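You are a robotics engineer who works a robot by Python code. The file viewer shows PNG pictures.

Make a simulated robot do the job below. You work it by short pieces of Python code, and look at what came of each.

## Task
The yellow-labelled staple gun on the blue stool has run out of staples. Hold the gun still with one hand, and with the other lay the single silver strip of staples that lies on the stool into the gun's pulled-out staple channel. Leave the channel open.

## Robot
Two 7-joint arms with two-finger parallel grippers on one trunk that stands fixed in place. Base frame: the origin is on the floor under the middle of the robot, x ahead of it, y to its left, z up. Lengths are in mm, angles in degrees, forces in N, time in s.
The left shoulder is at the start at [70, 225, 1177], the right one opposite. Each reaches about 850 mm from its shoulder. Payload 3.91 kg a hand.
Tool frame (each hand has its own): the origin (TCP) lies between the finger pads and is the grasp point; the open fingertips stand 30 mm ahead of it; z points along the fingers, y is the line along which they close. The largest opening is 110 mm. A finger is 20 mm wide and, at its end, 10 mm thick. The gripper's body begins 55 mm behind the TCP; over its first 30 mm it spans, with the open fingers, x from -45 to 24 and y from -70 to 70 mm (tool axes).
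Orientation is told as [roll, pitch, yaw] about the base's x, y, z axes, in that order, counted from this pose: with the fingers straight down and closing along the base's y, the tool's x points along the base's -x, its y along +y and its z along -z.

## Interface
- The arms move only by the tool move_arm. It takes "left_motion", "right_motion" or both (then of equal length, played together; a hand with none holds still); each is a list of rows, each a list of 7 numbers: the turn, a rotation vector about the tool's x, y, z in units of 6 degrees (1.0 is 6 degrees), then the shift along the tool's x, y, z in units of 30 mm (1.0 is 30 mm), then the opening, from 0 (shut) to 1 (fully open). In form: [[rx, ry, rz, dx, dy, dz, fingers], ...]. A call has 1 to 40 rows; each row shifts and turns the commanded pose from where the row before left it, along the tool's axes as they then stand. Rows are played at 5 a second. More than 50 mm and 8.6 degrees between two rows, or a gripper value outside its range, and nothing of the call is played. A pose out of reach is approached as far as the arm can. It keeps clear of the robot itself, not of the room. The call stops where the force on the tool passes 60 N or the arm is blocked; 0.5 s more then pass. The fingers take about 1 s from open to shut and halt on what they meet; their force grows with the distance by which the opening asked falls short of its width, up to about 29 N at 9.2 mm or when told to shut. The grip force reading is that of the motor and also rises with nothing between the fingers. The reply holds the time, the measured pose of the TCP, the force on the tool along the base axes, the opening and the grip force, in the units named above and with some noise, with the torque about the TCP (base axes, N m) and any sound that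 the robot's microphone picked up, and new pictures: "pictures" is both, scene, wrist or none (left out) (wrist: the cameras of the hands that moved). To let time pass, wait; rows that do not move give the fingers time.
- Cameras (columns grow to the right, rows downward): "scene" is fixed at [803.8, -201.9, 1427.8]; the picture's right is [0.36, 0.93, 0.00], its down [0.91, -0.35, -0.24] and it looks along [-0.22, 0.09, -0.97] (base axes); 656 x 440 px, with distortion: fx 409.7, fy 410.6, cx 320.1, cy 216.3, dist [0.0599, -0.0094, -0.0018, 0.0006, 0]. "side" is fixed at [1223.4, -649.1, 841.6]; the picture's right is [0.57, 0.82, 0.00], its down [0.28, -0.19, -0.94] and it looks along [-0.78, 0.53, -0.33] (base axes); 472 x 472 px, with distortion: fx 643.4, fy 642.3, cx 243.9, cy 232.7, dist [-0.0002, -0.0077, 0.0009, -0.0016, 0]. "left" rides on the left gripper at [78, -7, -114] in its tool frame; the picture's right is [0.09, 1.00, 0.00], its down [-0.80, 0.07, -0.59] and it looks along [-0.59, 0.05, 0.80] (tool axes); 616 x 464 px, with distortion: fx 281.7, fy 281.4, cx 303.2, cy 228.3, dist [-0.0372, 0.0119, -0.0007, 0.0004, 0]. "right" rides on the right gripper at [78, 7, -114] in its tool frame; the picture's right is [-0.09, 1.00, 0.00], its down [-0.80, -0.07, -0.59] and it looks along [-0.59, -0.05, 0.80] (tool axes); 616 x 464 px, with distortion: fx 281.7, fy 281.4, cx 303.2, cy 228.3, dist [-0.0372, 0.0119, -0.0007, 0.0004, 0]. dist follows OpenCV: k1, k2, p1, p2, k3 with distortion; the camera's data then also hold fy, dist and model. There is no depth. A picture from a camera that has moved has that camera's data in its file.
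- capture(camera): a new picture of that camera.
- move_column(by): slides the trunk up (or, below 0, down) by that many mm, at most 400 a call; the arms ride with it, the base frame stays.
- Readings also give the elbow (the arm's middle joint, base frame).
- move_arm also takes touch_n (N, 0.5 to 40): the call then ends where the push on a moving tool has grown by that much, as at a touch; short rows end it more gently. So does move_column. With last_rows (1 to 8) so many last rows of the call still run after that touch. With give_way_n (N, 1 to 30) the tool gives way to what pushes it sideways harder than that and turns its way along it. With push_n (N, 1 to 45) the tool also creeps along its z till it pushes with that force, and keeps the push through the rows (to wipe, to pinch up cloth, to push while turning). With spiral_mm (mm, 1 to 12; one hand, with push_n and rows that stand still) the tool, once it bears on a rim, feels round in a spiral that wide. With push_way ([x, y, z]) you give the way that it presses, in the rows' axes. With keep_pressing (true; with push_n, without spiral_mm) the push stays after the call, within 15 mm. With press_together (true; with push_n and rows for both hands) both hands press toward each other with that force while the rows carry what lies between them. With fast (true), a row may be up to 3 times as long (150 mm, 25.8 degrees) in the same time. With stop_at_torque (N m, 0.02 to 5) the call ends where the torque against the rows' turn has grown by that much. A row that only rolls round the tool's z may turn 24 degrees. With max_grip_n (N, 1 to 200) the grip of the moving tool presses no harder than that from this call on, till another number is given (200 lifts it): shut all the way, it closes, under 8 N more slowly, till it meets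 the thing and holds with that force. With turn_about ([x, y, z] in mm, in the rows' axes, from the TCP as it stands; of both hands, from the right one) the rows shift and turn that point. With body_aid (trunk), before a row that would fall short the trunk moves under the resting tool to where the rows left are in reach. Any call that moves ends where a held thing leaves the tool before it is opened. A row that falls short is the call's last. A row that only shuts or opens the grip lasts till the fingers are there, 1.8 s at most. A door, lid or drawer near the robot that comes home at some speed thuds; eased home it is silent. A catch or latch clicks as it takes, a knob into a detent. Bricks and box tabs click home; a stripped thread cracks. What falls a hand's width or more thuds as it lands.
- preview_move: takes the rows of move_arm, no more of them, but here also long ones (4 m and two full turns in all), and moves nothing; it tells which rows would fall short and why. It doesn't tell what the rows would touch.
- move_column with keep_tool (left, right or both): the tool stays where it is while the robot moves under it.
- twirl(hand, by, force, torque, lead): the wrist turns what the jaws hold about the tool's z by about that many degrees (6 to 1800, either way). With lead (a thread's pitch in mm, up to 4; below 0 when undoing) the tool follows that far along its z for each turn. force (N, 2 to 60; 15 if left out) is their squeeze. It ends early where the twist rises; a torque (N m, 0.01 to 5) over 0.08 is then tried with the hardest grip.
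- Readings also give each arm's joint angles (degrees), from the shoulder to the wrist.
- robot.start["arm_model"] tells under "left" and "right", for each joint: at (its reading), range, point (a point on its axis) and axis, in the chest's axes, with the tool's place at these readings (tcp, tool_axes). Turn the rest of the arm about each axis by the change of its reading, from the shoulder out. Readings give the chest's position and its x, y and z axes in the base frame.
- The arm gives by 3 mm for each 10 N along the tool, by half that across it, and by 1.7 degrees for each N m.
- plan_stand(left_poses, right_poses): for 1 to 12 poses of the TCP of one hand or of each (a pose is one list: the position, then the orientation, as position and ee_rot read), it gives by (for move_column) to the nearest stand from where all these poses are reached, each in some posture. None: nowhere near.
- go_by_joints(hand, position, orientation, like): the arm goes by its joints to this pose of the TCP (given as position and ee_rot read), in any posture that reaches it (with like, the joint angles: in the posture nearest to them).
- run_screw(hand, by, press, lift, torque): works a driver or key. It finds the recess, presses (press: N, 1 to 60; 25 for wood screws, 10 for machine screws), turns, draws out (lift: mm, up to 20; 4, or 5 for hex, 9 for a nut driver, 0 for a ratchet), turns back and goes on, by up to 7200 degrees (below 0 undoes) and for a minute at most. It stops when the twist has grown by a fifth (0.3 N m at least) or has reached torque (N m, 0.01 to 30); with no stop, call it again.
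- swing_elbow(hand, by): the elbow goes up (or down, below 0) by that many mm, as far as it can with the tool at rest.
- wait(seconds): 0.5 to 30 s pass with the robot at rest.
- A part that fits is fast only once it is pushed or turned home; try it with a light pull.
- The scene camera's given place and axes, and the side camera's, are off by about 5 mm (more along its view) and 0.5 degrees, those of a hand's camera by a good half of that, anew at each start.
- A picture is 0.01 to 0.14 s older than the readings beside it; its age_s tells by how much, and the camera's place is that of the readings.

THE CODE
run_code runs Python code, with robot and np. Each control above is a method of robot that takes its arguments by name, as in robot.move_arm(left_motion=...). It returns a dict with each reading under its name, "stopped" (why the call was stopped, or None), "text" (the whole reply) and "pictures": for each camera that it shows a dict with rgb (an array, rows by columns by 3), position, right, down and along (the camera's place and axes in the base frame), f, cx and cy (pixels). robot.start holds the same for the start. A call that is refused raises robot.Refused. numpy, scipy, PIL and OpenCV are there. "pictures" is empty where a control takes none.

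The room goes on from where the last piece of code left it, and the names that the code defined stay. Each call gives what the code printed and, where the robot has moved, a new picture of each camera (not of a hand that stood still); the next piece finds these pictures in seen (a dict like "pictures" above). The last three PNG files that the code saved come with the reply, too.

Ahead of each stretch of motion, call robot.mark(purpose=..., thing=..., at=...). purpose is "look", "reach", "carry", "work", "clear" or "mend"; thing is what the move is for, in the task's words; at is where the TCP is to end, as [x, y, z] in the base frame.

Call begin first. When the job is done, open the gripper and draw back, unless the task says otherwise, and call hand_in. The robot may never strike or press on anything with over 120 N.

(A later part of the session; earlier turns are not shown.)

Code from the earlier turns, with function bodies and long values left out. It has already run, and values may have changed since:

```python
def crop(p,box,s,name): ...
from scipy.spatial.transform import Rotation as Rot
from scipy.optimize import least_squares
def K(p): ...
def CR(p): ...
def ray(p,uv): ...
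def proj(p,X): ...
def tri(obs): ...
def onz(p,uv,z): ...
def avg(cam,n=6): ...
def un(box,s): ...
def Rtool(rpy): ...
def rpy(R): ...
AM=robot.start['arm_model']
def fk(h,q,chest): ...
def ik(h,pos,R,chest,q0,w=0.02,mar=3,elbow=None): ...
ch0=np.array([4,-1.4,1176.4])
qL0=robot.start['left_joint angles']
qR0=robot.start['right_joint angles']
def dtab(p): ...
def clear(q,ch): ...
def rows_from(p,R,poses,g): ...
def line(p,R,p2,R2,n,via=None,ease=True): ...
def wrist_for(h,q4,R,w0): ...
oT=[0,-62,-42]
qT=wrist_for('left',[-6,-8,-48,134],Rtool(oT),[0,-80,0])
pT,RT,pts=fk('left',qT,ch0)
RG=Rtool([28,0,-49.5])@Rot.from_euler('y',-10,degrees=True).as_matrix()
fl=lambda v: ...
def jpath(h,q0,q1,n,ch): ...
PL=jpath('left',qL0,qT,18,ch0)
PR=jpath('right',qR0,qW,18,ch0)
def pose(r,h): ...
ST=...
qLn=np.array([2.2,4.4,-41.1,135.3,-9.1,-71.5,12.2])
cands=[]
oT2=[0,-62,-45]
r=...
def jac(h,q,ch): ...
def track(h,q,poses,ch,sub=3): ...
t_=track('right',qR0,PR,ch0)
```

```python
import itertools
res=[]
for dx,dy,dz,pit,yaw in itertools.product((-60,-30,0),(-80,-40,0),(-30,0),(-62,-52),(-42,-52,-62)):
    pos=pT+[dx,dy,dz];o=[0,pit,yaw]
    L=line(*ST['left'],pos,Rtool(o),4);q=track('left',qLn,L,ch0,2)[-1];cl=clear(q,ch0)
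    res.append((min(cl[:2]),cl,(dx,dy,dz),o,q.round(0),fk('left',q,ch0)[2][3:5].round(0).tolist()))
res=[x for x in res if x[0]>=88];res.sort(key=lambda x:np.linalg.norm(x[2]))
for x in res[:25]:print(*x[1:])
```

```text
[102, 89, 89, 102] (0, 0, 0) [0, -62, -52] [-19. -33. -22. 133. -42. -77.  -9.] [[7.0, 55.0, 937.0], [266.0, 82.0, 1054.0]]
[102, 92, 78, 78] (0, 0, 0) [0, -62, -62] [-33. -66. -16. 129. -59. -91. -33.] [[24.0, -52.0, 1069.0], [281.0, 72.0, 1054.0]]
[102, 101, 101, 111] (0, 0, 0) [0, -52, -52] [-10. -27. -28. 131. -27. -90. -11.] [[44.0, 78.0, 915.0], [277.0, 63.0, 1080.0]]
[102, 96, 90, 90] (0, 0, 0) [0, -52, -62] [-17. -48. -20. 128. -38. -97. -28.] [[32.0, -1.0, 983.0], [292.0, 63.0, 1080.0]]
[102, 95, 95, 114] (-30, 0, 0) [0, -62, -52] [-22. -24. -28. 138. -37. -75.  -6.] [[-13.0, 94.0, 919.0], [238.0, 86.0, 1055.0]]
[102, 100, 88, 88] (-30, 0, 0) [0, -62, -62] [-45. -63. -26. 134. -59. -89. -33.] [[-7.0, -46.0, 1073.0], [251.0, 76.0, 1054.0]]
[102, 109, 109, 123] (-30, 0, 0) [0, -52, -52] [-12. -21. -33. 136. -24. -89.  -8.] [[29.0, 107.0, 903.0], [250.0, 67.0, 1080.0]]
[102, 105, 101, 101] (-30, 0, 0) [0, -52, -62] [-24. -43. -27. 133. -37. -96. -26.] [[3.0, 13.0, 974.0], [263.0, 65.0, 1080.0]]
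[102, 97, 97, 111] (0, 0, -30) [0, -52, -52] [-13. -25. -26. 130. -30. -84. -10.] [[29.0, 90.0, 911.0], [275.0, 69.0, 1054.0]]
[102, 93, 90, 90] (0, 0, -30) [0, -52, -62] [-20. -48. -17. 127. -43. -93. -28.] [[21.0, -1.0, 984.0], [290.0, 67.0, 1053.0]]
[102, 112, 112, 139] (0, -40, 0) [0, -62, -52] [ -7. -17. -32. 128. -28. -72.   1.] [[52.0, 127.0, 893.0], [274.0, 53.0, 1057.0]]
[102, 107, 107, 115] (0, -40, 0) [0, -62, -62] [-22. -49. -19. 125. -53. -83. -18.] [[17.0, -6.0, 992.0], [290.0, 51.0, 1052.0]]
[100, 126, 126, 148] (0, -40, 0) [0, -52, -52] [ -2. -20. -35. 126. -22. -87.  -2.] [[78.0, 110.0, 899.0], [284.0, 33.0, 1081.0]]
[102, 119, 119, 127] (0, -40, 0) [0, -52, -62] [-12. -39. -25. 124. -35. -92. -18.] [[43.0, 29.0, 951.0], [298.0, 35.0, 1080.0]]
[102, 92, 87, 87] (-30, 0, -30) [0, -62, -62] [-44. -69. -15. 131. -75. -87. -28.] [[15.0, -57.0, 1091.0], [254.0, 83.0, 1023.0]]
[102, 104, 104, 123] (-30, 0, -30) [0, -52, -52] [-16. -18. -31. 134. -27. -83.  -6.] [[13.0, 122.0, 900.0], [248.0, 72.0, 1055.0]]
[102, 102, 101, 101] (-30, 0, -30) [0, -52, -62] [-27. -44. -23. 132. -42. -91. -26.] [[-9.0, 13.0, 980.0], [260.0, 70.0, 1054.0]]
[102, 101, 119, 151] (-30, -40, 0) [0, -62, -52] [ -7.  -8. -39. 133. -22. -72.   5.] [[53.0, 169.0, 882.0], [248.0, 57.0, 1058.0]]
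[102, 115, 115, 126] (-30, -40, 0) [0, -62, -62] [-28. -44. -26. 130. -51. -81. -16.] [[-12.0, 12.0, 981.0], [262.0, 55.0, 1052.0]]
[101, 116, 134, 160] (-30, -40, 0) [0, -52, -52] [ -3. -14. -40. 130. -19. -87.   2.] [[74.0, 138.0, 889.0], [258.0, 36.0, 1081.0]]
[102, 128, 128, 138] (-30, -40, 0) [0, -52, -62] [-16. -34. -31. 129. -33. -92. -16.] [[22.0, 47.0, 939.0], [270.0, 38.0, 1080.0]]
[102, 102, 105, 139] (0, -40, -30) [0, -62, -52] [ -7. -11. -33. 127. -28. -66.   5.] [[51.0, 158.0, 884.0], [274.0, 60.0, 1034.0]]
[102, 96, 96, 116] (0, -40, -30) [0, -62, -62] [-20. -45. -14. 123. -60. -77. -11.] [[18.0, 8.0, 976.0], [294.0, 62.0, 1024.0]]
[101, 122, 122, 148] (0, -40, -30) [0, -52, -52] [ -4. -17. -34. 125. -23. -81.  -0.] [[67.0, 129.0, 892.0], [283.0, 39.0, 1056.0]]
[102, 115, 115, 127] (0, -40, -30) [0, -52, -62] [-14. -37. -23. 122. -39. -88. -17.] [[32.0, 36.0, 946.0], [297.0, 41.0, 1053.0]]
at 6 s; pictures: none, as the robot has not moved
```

```python
for dx,dy,dz,pit,yaw in ((-20,-35,0,-62,-50),(-20,-35,0,-60,-49),(-30,-40,0,-60,-50),(-30,-35,0,-60,-50),(-35,-35,0,-60,-50),(-25,-30,0,-58,-48)):
    pos=pT+[dx,dy,dz];o=[0,pit,yaw]
    L=line(*ST['left'],pos,Rtool(o),4);qs=track('left',qLn,L,ch0);q=qs[-1];cl=clear(q,ch0)
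    print((dx,dy,dz),o,cl,q.round(0),fk('left',q,ch0)[2][3:5].round(0).tolist(),[round(x[1]) for x in qs],robot.preview_move(left_motion=rows_from(*ST['left'],L,.4))['text'])
```

```text
(-20, -35, 0) [0, -62, -50] [102, 90, 116, 148] [ -4.  -6. -39. 132. -20. -72.   7.] [[65.0, 178.0, 879.0], [253.0, 58.0, 1059.0]] [2, -1, -4, -6] every row is in reach
(-20, -35, 0) [0, -60, -49] [98, 83, 120, 152] [ -2.  -5. -41. 132. -17. -75.   8.] [[78.0, 184.0, 879.0], [253.0, 53.0, 1064.0]] [2, -1, -4, -5] every row is in reach
(-30, -40, 0) [0, -60, -50] [97, 81, 124, 158] [ -1.  -4. -43. 133. -16. -75.   8.] [[79.0, 189.0, 878.0], [247.0, 51.0, 1064.0]] [2, 0, -3, -4] every row is in reach
(-30, -35, 0) [0, -60, -50] [101, 86, 121, 153] [ -3.  -5. -41. 133. -17. -75.   7.] [[71.0, 185.0, 879.0], [246.0, 55.0, 1063.0]] [2, -1, -3, -5] every row is in reach
(-35, -35, 0) [0, -60, -50] [100, 81, 122, 155] [ -2.  -4. -43. 134. -16. -75.   8.] [[73.0, 192.0, 878.0], [242.0, 56.0, 1064.0]] [2, 0, -2, -4] every row is in reach
(-25, -30, 0) [0, -58, -48] [90, 76, 121, 153] [ -0.  -4. -42. 133. -14. -78.   9.] [[86.0, 190.0, 878.0], [249.0, 54.0, 1068.0]] [2, 0, -3, -4] every row is in reach
at 6 s; pictures: scene, side
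```

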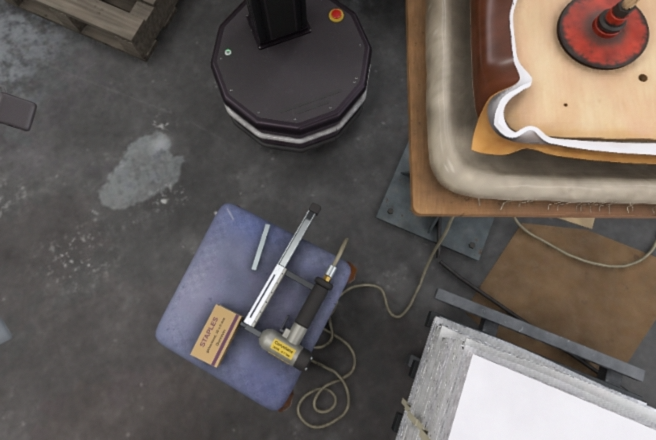

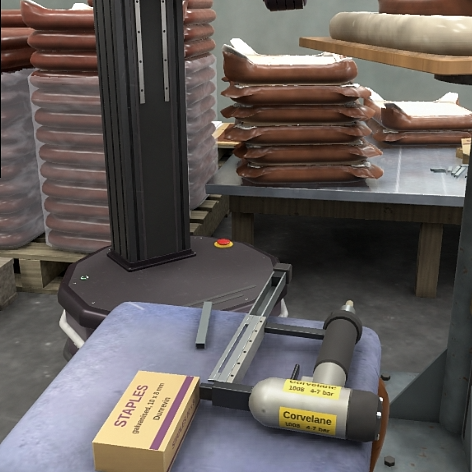

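```python
G={'left':0.4,'right':0.65}
def short(r):
    s='t %s stopped %s'%(r.get('t'),r['stopped'])
    for h in('left','right'):
        s+='\n'+h+' '+' '.join('%s=%s'%(k,r.get(h+'_'+k)) for k in('position','ee_rot','ft_force','finger_gap','grasp_force','joint angles','elbow'))
    known=('t:','left_','right_','left joints','right joints','trunk travel','chest axes')
    return s+'\n'+'\n'.join(l for l in r['text'].split('\n') if not l.startswith(known))
def go(left=None,right=None,gl=None,gr=None,**kw):
    global r
    for h,L,g in(('left',left,gl),('right',right,gr)):
        if L is not None:
            g=G[h] if g is None else g
            kw[h+'_motion']=rows_from(*ST[h],L,g)
    r=robot.move_arm(**kw)
    for h,L in(('left',left),('right',right)):
        if L is not None:
            G[h]=kw[h+'_motion'][-1][6]
            ST[h]=L[-1] if r['stopped'] is None else pose(r,h)
    print(short(r));return r
pos=pT+[-20,-35,0]
robot.mark(purpose='reach',thing='strip of staples',at=fl(pos))
go(left=line(*ST['left'],pos,Rtool([0,-62,-50.5]),5))
print(clear(r['left_joint angles'],np.array(r['chest position'])))
```

```text
t 8.2 stopped None
left position=[387.9, -117.6, 1022.0] ee_rot=[-0.1, -62.0, -50.4] ft_force=[0.5, 0.0, 0.0] finger_gap=43.9 grasp_force=0.0 joint angles=[-0.6, -4.9, -35.8, 132.5, -35.1, -71.0, 22.8] elbow=[82.3, 188.4, 880.1]
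right position=[685.6, -456.3, 1088.8] ee_rot=[47.4, -30.3, -71.9] ft_force=[0.8, 0.0, -0.5] finger_gap=71.2 grasp_force=0.0 joint angles=[56.6, 57.6, -24.9, 80.1, -61.6, -33.8, 136.0] elbow=[217.8, -474.4, 1102.3]
chest position: [3.4, -2.5, 1177.5]
[93, 73, 98, 146]
at 8 s; pictures: scene, left, side
```

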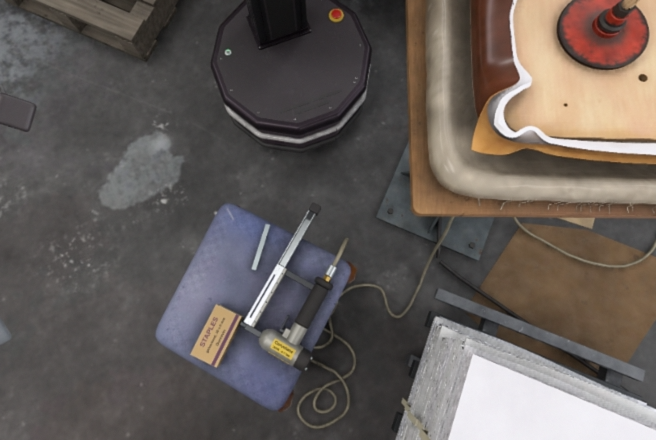

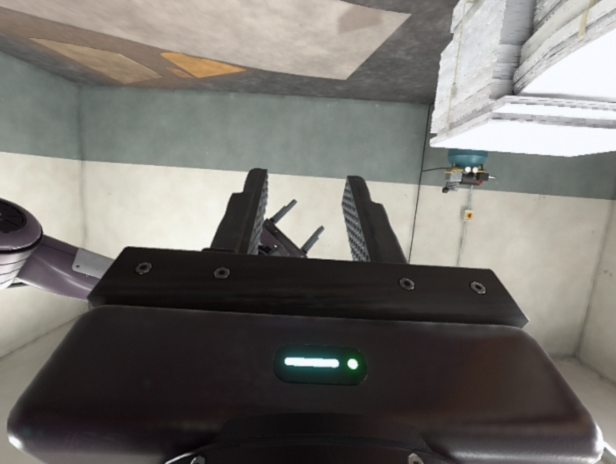

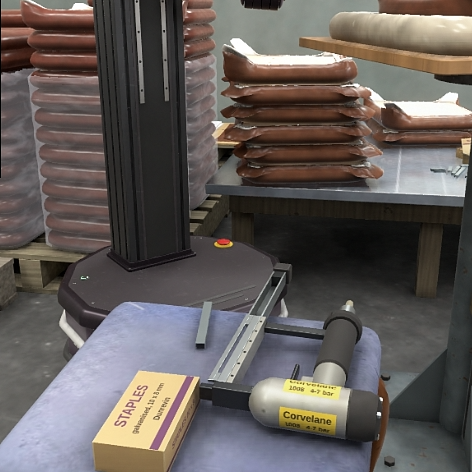

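```python
robot.mark(purpose='reach',thing='strip of staples and staple gun',at=fl(ST['left'][0]+[0,0,-320]))
r=robot.move_column(by=-320);print(short(r))
S=avg('side');crop(S,(130,0,370,130),5,'a.png')
print(proj(S,[[70,225,857],[70,155,857],[172,217,778],[140,225,857]]))
```

```text
t 12.7 stopped None
left position=[388.3, -116.8, 704.0] ee_rot=[-0.2, -62.0, -50.4] ft_force=[-1.2, -0.1, 0.8] finger_gap=43.9 grasp_force=0.0 joint angles=[-0.5, -5.3, -35.6, 132.4, -35.6, -71.2, 23.0] elbow=[85.9, 184.0, 559.2]
right position=[685.3, -455.8, 769.5] ee_rot=[47.4, -30.3, -72.0] ft_force=[0.5, -0.2, -0.5] finger_gap=71.2 grasp_force=0.1 joint angles=[57.1, 57.6, -25.3, 79.8, -61.6, -33.7, 136.0] elbow=[220.2, -473.6, 781.6]
chest position: [3.6, -1.6, 857.1]
[[275.18  -2.93]
 [247.98  -3.19]
 [301.92  38.07]
 [296.05  -3.23]]
at 13 s; pictures: scene, right, left, side, a.png
```

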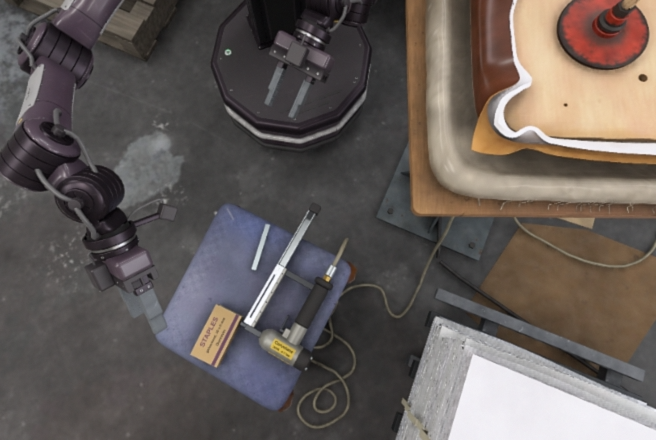

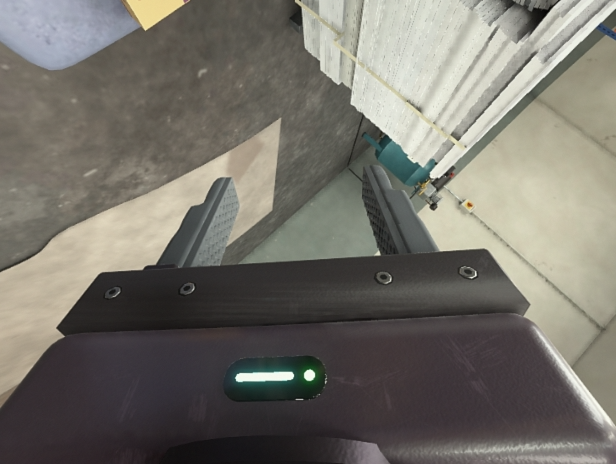

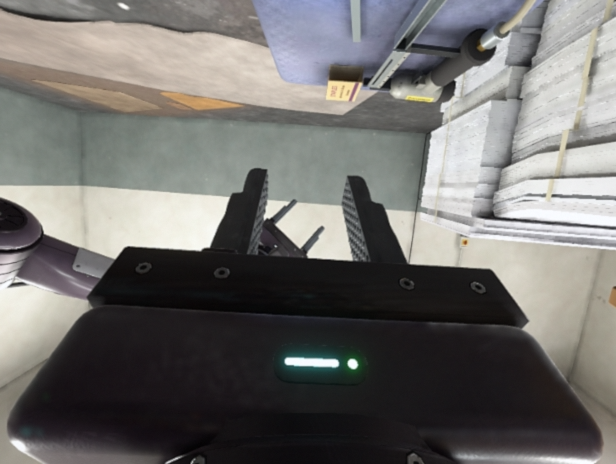

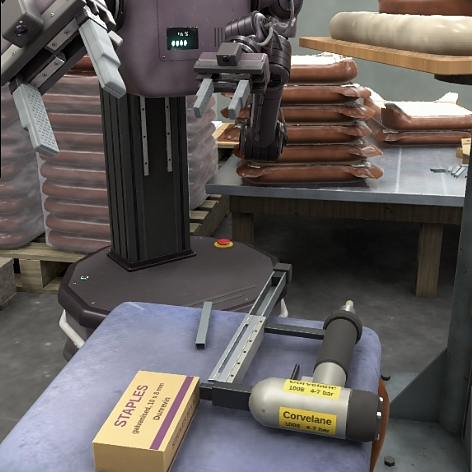

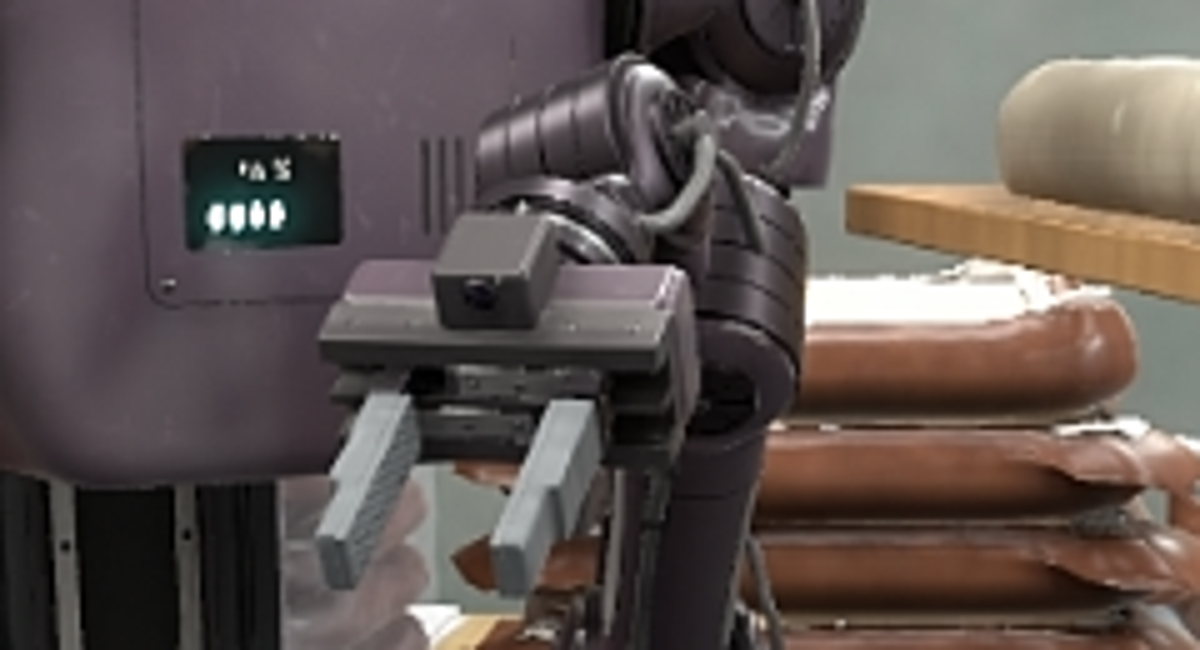

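```python
def margin_ik(h,pos,R,ch,q0):
    from scipy.optimize import minimize
    rg=np.array(AM[h]['range'])
    def f(q):
        p,Rq,pts=fk(h,q,ch);m=np.minimum(q-rg[:,0],rg[:,1]-q)
        return np.r_[p-pos,np.degrees(Rot.from_matrix(Rq@R.T).as_rotvec())*3,0.5*np.exp(-m/8)]
    s=least_squares(f,q0);return s.x,np.linalg.norm(s.fun[:6])
for by in (-470,-500,-540):
  ch=ch0+[0,0,by]
  for t in (38,42,46):
    for tip,yaw in (([584,-268,466],-36),([590,-255,515],-40),([608,-182,497],-49.5)):
        R=Rtool([0,-t,yaw]);p=np.array(tip)-30*R[:,2]
        q,e=margin_ik('left',p,R,ch,[55,-15,-45,65,-40,-68,50]);pts=fk('left',q,ch)[2]
        print(by,t,yaw,q.round(0),round(e,1),pts[3].round(0),pts[4].round(0))
  p=np.array([768,-211,480])-12*RG[:,2];print('R',*margin_ik('right',p,RG,ch,[73,15,-18,36,-68,-53,123]))
```

```text
-470 38 -36 [ 82. -18. -79.  52. -59. -32. 108.] 0.0 [348. 115. 672.] [ 473. -141.  697.]
-470 38 -40 [ 94. -14. -87.  56. -60. -16. 116.] 0.0 [355. 131. 730.] [ 470. -130.  751.]
-470 38 -49.5 [ 97.   2. -97.  70. -51.  -4. 111.] 0.0 [369. 214. 744.] [495. -42. 730.]
-470 42 -36 [ 79. -14. -79.  58. -55. -36. 107.] 0.0 [353. 132. 658.] [ 465. -129.  683.]
-470 42 -40 [ 91. -11. -86.  62. -57. -22. 115.] 0.0 [361. 149. 716.] [ 464. -117.  738.]
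-470 42 -49.5 [ 95.   5. -95.  75. -48.  -9. 109.] 0.0 [370. 232. 730.] [490. -27. 718.]
-470 46 -36 [ 76. -11. -79.  64. -50. -40. 105.] 0.0 [354. 148. 643.] [ 457. -118.  667.]
-470 46 -40 [ 88.  -8. -84.  67. -53. -27. 113.] 0.0 [365. 164. 701.] [ 459. -104.  724.]
-470 46 -49.5 [ 92.   8. -93.  78. -44. -13. 106.] 0.0 [371. 248. 714.] [486. -14. 704.]
R [ 62.05   6.66   3.28  43.14 -50.59 -72.61  97.11] 3.937038087929294e-06
-500 38 -36 [ 89. -18. -82.  52. -62. -25. 115.] 0.0 [350. 113. 673.] [ 467. -146.  701.]
-500 38 -40 [100. -15. -89.  55. -61. -10. 120.] 0.0 [351. 129. 727.] [ 463. -133.  751.]
-500 38 -49.5 [103.   1. -98.  70. -51.   0. 114.] 0.0 [364. 213. 740.] [490. -44. 729.]
-500 42 -36 [ 86. -15. -81.  58. -58. -31. 114.] 0.0 [355. 130. 659.] [ 460. -134.  688.]
-500 42 -40 [ 97. -11. -88.  62. -58. -16. 120.] 0.0 [358. 146. 716.] [ 458. -120.  739.]
-500 42 -49.5 [100.   5. -97.  75. -48.  -5. 113.] 0.0 [367. 230. 728.] [485. -30. 718.]
-500 46 -36 [ 83. -12. -81.  64. -54. -36. 111.] 0.0 [359. 145. 643.] [ 454. -123.  673.]
-500 46 -40 [ 94.  -8. -86.  67. -55. -22. 118.] 0.0 [364. 162. 701.] [ 454. -108.  726.]
-500 46 -49.5 [ 97.   8. -95.  79. -45. -10. 111.] 0.0 [369. 246. 713.] [482. -16. 704.]
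R [ 64.47   5.44   6.44  43.59 -51.78 -77.02  96.99] 6.027785005681044e-06
-540 38 -36 [ 97. -19. -86.  52. -64. -17. 121.] 0.0 [346. 109. 673.] [ 457. -153.  703.]
-540 38 -40 [108. -16. -92.  54. -62.  -2. 124.] 0.0 [341. 124. 722.] [ 454. -137.  748.]
-540 38 -49.5 [ 109.    1. -100.   70.  -52.    6.  117.] 0.0 [356. 209. 731.] [483. -46. 727.]
-540 42 -36 [ 94. -15. -85.  58. -61. -23. 121.] 0.0 [354. 126. 661.] [ 451. -141.  691.]
-540 42 -40 [105. -12. -90.  61. -59.  -9. 124.] 0.0 [350. 142. 712.] [ 449. -124.  738.]
-540 42 -49.5 [107.   4. -99.  75. -49.   1. 117.] 0.0 [359. 227. 721.] [479. -32. 716.]
-540 46 -36 [ 91. -12. -83.  64. -58. -29. 119.] 0.0 [359. 141. 646.] [ 446. -129.  677.]
-540 46 -40 [102.  -9. -89.  66. -57. -15. 124.] 0.0 [357. 158. 700.] [ 445. -112.  726.]
-540 46 -49.5 [104.   7. -97.  79. -46.  -4. 116.] 0.0 [362. 244. 708.] [475. -19. 704.]
R [ 68.54   4.18   9.81  42.84 -53.3  -82.03  97.3 ] 1.057984939068627e-05
at 13 s; pictures: none, as the robot has not moved
```

```python
def track(h,q,poses,ch,sub=3,mar=2):
    from scipy.optimize import lsq_linear
    q=np.array(q,float);o=[];rg=np.array(AM[h]['range'])
    for p2,R2 in poses:
        for k in range(sub):
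            p,R,J=jac(h,q,ch);e=np.r_[p2-p,Rot.from_matrix(R2@R.T).as_rotvec()*300]*(0.5 if k==0 else 1)
            q=q+lsq_linear(np.r_[J,0.05*np.eye(7)],np.r_[e,np.zeros(7)],bounds=(np.minimum(rg[:,0]+mar-q,-1e-6),np.maximum(rg[:,1]-mar-q,1e-6))).x
        o.append(q.copy())
    return o
def tp(tip,t,yaw,roll=0):
    R=Rtool([0,-t,yaw]);return np.array(tip,float)-30*R[:,2],R
for by in (-500,-530):
 for t in (42,46):
  ch=ch0+[0,0,by];q=r['left_joint angles'];cur=(ST['left'][0]+[0,0,by],ST['left'][1])
  for tip,yaw in (([550,-243,510],-36),([584,-268,466],-36),([584,-260,512],-38),([608,-182,512],-49.5),([608,-182,497],-49.5)):
    nx=tp(tip,t,yaw);q=track('left',q,line(*cur,*nx,8),ch)[-1];cur=nx;p,R,pts=fk('left',q,ch)
    print(by,t,tip,q.round(0),round(np.linalg.norm(p-nx[0]),1),pts[3].round(0),pts[4].round(0),round(dtab(pts[4])))
```

```text
-500 42 [550, -243, 510] [ 55. -21. -39.  72. -67. -75.  83.] 0.0 [307. 106. 534.] [457. -87. 682.] 170
-500 42 [584, -268, 466] [ 61. -19. -50.  61. -51. -62.  76.] 0.0 [321. 115. 552.] [ 474. -109.  645.] 184
-500 42 [584, -260, 512] [ 63. -21. -41.  61. -60. -66.  77.] 0.0 [324. 106. 566.] [483. -97. 688.] 170
-500 42 [608, -182, 512] [ 61. -11. -31.  67. -75. -56.  70.] 0.0 [335. 157. 550.] [529.   1. 692.] 62
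-500 42 [608, -182, 497] [ 59. -10. -33.  68. -72. -56.  68.] 0.0 [332. 161. 541.] [527.   2. 676.] 62
-500 46 [550, -243, 510] [ 39. -21. -42.  85. -18. -81.  33.] 0.0 [257. 105. 474.] [404. -87. 626.] 191
-500 46 [584, -268, 466] [ 44. -21. -45.  71. -17. -70.  36.] 0.0 [273. 105. 490.] [ 433. -108.  595.] 199
-500 46 [584, -260, 512] [ 52. -21. -39.  71. -40. -72.  54.] 0.0 [297. 106. 519.] [459. -89. 651.] 172
-500 46 [608, -182, 512] [ 47. -19. -18.  75. -63. -71.  46.] 0.0 [290. 120. 500.] [510.  11. 646.] 60
-500 46 [608, -182, 497] [ 46. -17. -20.  75. -61. -69.  45.] 0.0 [288. 128. 493.] [508.  11. 633.] 61
-530 42 [550, -243, 510] [ 39. -21. -60.  88.  82. -88. -49.] 84.2 [252. 101. 441.] [ 321. -139.  579.] 271
-530 42 [584, -268, 466] [ 66. -20. -48.  59. -58. -62.  82.] 0.0 [329. 109. 545.] [ 479. -111.  650.] 184
-530 42 [584, -260, 512] [ 71. -21. -43.  58. -68. -61.  87.] 0.0 [336. 105. 573.] [ 487. -101.  700.] 172
-530 42 [608, -182, 512] [ 68. -10. -36.  65. -79. -50.  78.] 0.0 [350. 164. 554.] [529.  -2. 703.] 65
-530 42 [608, -182, 497] [ 66.  -9. -37.  66. -76. -50.  77.] 0.0 [348. 168. 544.] [528.  -2. 687.] 65
-530 46 [550, -243, 510] [ 55. -21. -38.  76. -65. -77.  80.] 0.0 [306. 106. 501.] [447. -79. 666.] 168
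-530 46 [584, -268, 466] [ 60. -17. -49.  66. -49. -64.  75.] 0.0 [323. 121. 520.] [ 465. -101.  630.] 181
-530 46 [584, -260, 512] [ 63. -20. -40.  66. -58. -67.  75.] 0.0 [324. 109. 533.] [474. -89. 672.] 166
-530 46 [608, -182, 512] [ 60. -12. -28.  71. -75. -58.  69.] 0.0 [333. 155. 517.] [521.  11. 676.] 56
-530 46 [608, -182, 497] [ 58. -11. -30.  72. -72. -57.  67.] 0.0 [330. 160. 508.] [519.  11. 661.] 56
at 13 s; pictures: none, as the robot has not moved
```

```python
robot.mark(purpose='reach',thing='strip of staples and staple gun',at=fl(ST['left'][0]+[0,0,-500]))
r=robot.move_column(by=-180);print(short(r))
ST={h:pose(r,h) for h in('left','right')}
A1={c:avg(c) for c in ['scene','side','left','right']};r1=r
crop(A1['left'],(220,60,580,260),3,'a.png')
crop(A1['side'],(150,200,330,340),6,'b.png')
```

```text
t 15.6 stopped None
left position=[387.1, -116.5, 522.3] ee_rot=[-0.2, -62.1, -50.4] ft_force=[-0.1, -0.4, 0.1] finger_gap=43.9 grasp_force=0.0 joint angles=[-0.6, -5.3, -35.6, 132.3, -35.4, -71.1, 22.7] elbow=[84.3, 186.7, 380.5]
right position=[686.5, -455.7, 588.5] ee_rot=[47.3, -30.4, -71.9] ft_force=[-0.2, 0.3, 0.2] finger_gap=71.2 grasp_force=0.0 joint angles=[56.9, 57.5, -25.1, 79.7, -61.6, -33.7, 135.9] elbow=[222.1, -471.8, 599.6]
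chest position: [2.6, -1.4, 675.7]
at 16 s; pictures: scene, right, left, side, a.png, b.png
```

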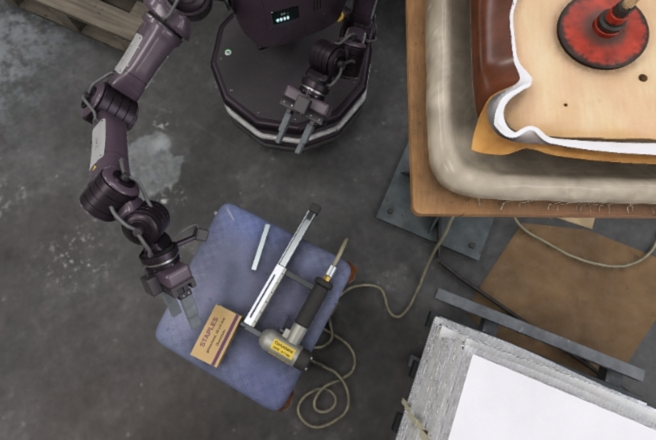

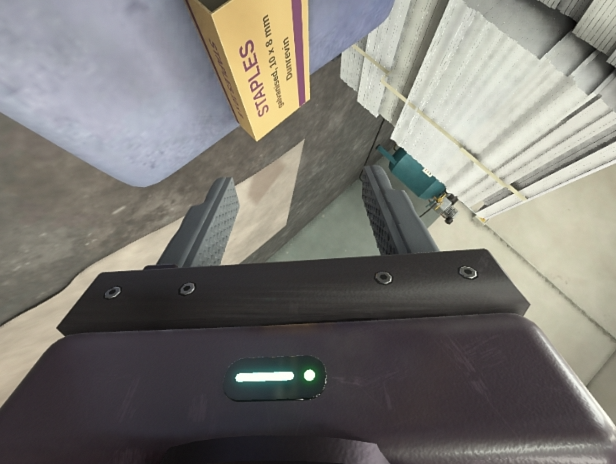

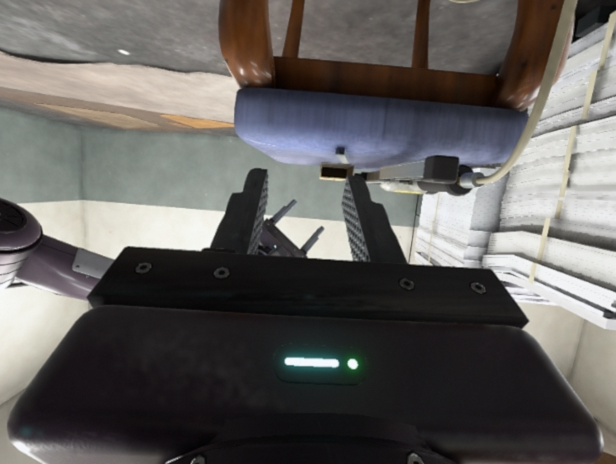

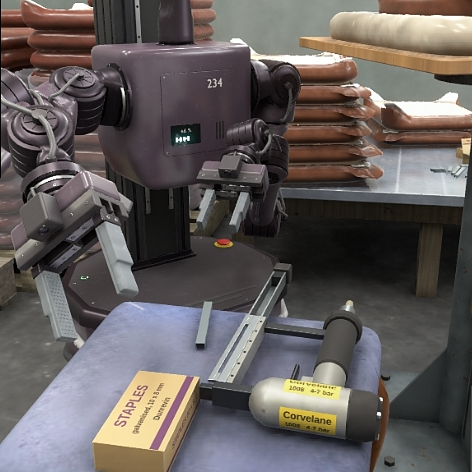

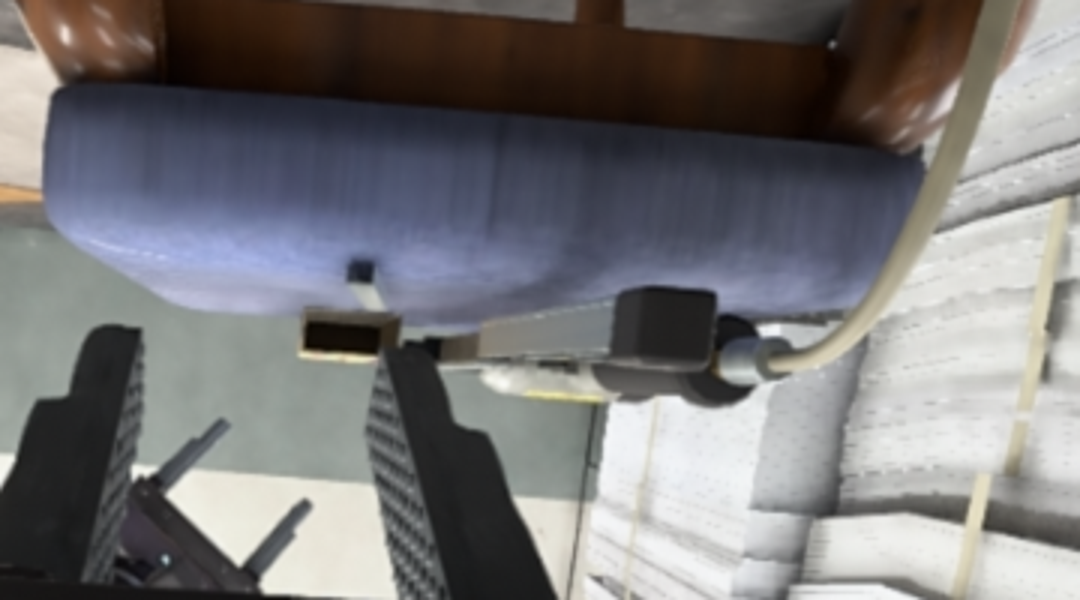

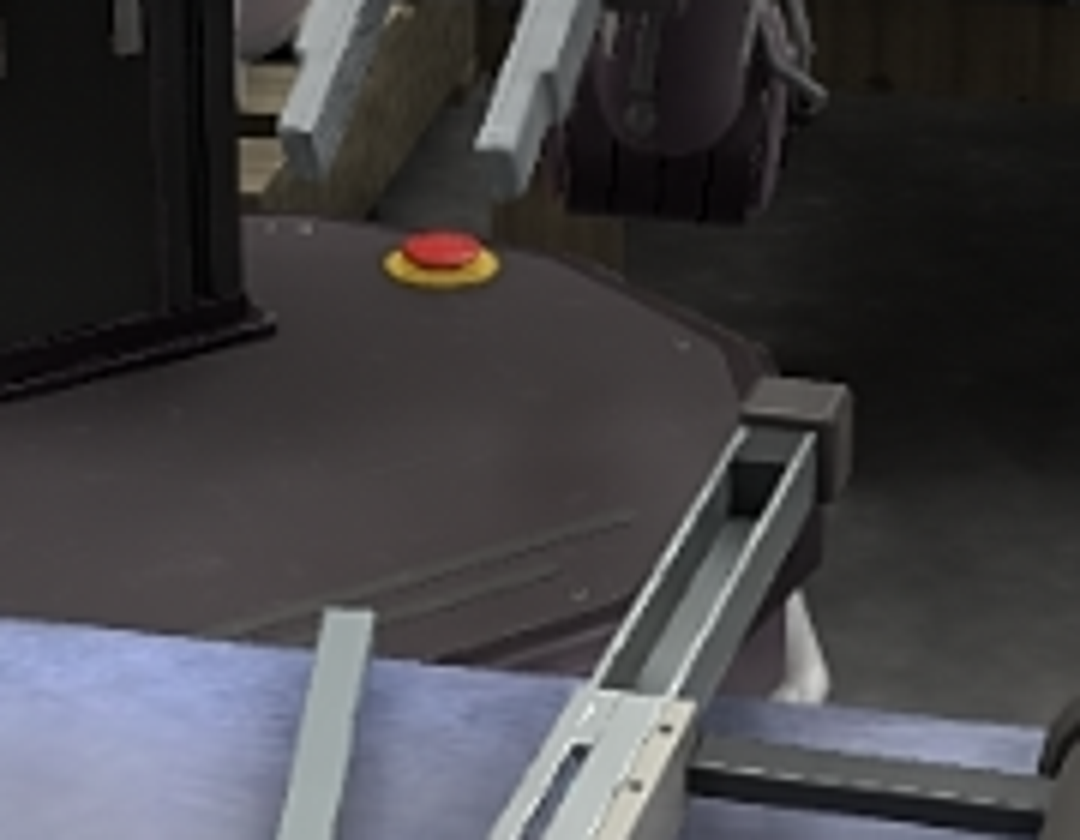

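```python
ch=np.array(r['chest position']);qL=np.array(r['left_joint angles']);qR=np.array(r['right_joint angles'])
pre=tp([548,-238,503],47,-37);pick=tp([586,-269,466],45,-36)
for nm,q0 in (('pre',[45,-19,-42,80,-35,-74,45]),('pre',[60,-19,-45,75,-60,-68,75])):
    print(ik('left',*pre,ch,q0,mar=4))
print(ik('left',*pick,ch,[55,-19,-48,65,-45,-65,70],mar=4))
qpre=ik('left',*pre,ch,[60,-19,-45,75,-60,-68,75],mar=4)[0]
def jline(h,q0,q1,end,n):
    L=jpath(h,q0,q1,n,ch);p0,R0,_=fk(h,q0,ch)
    d0=ST[h][0]-p0;d1=end[0]-L[-1][0]
    w0=Rot.from_matrix(ST[h][1]@R0.T).as_rotvec();w1=Rot.from_matrix(end[1]@L[-1][1].T).as_rotvec()
    return [(p+d0+(d1-d0)*(i+1)/n,Rot.from_rotvec(w0+(w1-w0)*(i+1)/n).as_matrix()@R) for i,(p,R) in enumerate(L)]
L=jline('left',qL,qpre,pre,12)
for (p,R),q in zip(L,track('left',qL,L,ch)): print(p.round(0),rpy(R).round(0),q.round(0),(p+R@[95,-7,-114]).round(0))
L2=L+line(*pre,*pick,4)
print(robot.preview_move(left_motion=rows_from(*ST['left'],L2,.3))['text'])
```

```text
(array([ 41.34, -18.14, -41.04,  84.84, -34.07, -78.31,  47.92]), np.float64(0.001107885304289158))
(array([ 53.1 , -14.16, -45.2 ,  80.13, -58.87, -70.26,  79.76]), np.float64(0.0019700592257096325))
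(array([ 57.09, -17.28, -50.19,  65.  , -42.92, -63.05,  68.47]), np.float64(0.0011341412094688893))
[ 394. -127.  520.] [ -1. -62. -50.] [  1.  -7. -36. 129. -35. -71.  23.] [296. -19. 491.]
[ 402. -140.  518.] [ -3. -61. -49.] [  4.  -8. -37. 126. -34. -72.  23.] [304. -31. 491.]
[ 413. -154.  515.] [ -4. -59. -48.] [  6. -10. -38. 122. -32. -72.  23.] [314. -46. 491.]
[ 425. -170.  513.] [ -5. -58. -47.] [ 10. -12. -38. 117. -31. -73.  24.] [326. -61. 493.]
[ 438. -184.  511.] [ -5. -56. -46.] [ 13. -13. -39. 113. -29. -74.  24.] [337. -77. 495.]
[ 453. -197.  510.] [ -5. -55. -45.] [ 17. -15. -40. 108. -27. -74.  25.] [349. -91. 499.]
[ 468. -208.  510.] [ -5. -53. -44.] [ 21. -16. -40. 103. -25. -75.  25.] [ 361. -104.  503.]
[ 483. -216.  511.] [ -4. -51. -42.] [ 25. -17. -41.  99. -23. -76.  26.] [ 373. -116.  509.]
[ 497. -221.  513.] [ -3. -50. -41.] [ 29. -18. -41.  95. -21. -77.  27.] [ 384. -125.  515.]
[ 510. -224.  516.] [ -2. -48. -39.] [ 32. -19. -42.  91. -19. -78.  28.] [ 394. -132.  521.]
[ 522. -225.  520.] [ -1. -48. -38.] [ 35. -19. -42.  89. -17. -79.  29.] [ 402. -138.  527.]
[ 530. -225.  523.] [  0. -47. -37.] [ 37. -20. -42.  87. -16. -80.  30.] [ 408. -141.  532.]
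every row is in reach
at 16 s; pictures: scene, side
```

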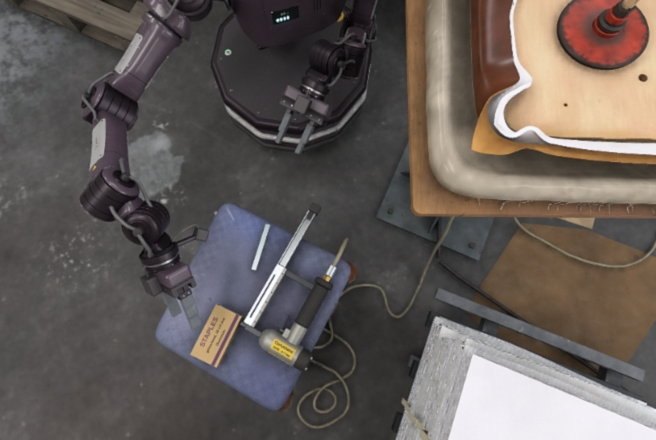

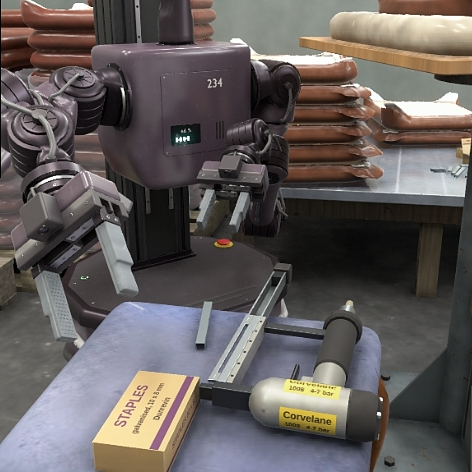

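```python
up=tp([588,-255,512],45,-39);ab=tp([608,-182,520],45,-49.5);pl=tp([608,-182,497],45,-49.5)
LL=[L[3],L[7],L[11],pick,up,ab,ab,ab,pl]
pH=np.array([768,-211,480])-12*RG[:,2]
LR=[ST['right']]*6+[(pH-70*RG[:,2],RG),(pH,RG),(pH,RG)]
pv=robot.preview_move(left_motion=rows_from(*ST['left'],LL,.3),right_motion=rows_from(*ST['right'],LR,.6))['text'];print(pv)
if pv=='every row is in reach':
    robot.mark(purpose='reach',thing='strip of staples',at=fl(pre[0]))
    go(left=L,gl=0.4)
    A2={c:avg(c) for c in ['scene','side','left']};r2=r
    crop(A2['left'],(220,0,616,220),3,'a.png')
    crop(A2['side'],(150,220,330,360),6,'b.png')
```

```text
every row is in reach
t 20.2 stopped None
left position=[531.5, -224.5, 523.5] ee_rot=[0.2, -47.1, -37.0] ft_force=[-0.7, -0.1, 0.6] finger_gap=43.9 grasp_force=0.0 joint angles=[66.6, -8.5, -57.4, 79.3, -66.5, -57.3, 101.8] elbow=[345.2, 164.2, 569.6]
right position=[686.4, -454.7, 588.3] ee_rot=[47.3, -30.4, -71.9] ft_force=[0.2, -0.3, -0.6] finger_gap=71.2 grasp_force=0.0 joint angles=[56.9, 57.6, -25.1, 79.9, -61.8, -33.8, 136.0] elbow=[220.3, -473.7, 598.9]
chest position: [2.3, -2.0, 677.0]
at 20 s; pictures: scene, left, side, a.png, b.png
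```

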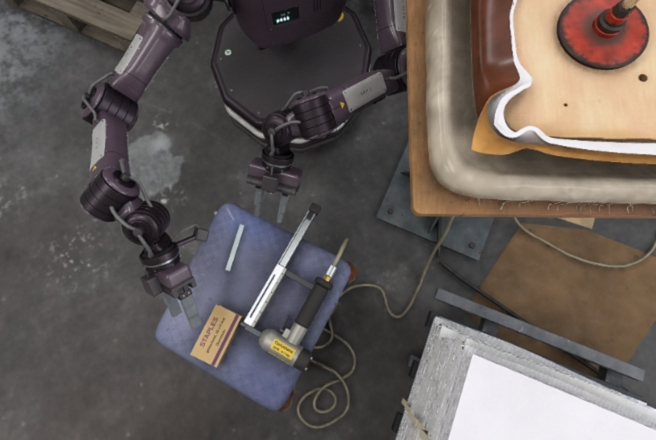

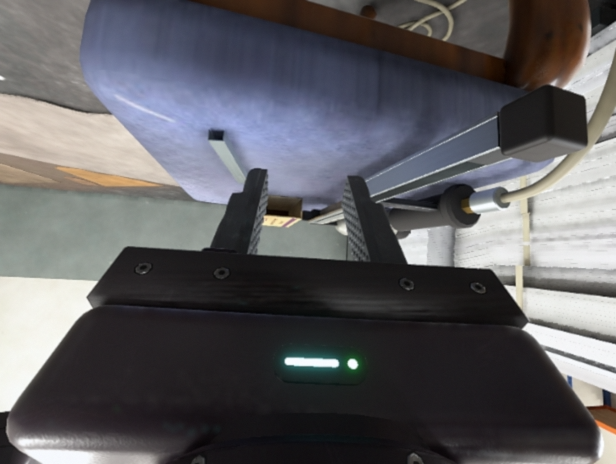

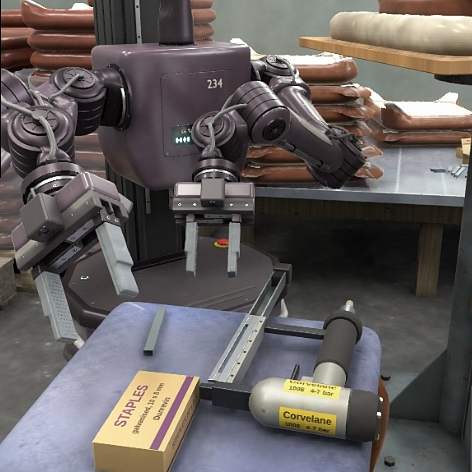

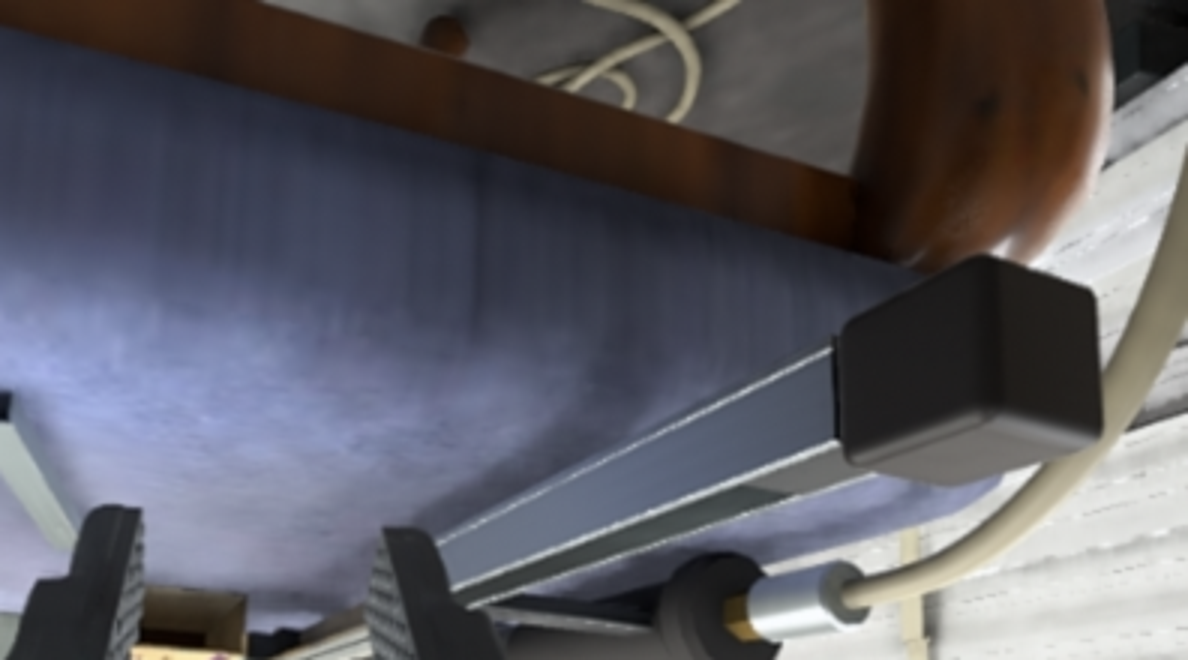

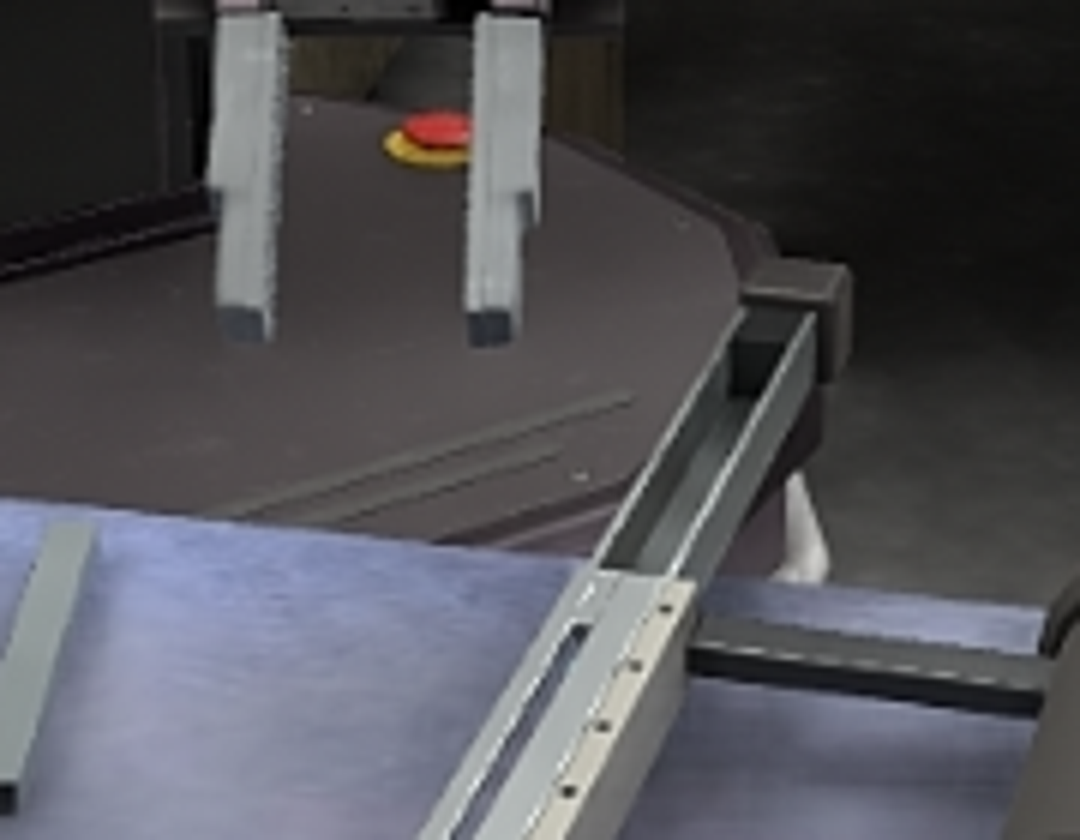

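```python
crop(A2['left'],(180,110,280,200),10,'a.png')
crop(A2['side'],(120,290,200,370),12,'b.png')
crop(A2['scene'],(200,210,280,290),12,'c.png')
```

```text
at 20 s; pictures: a.png, b.png, c.png
```

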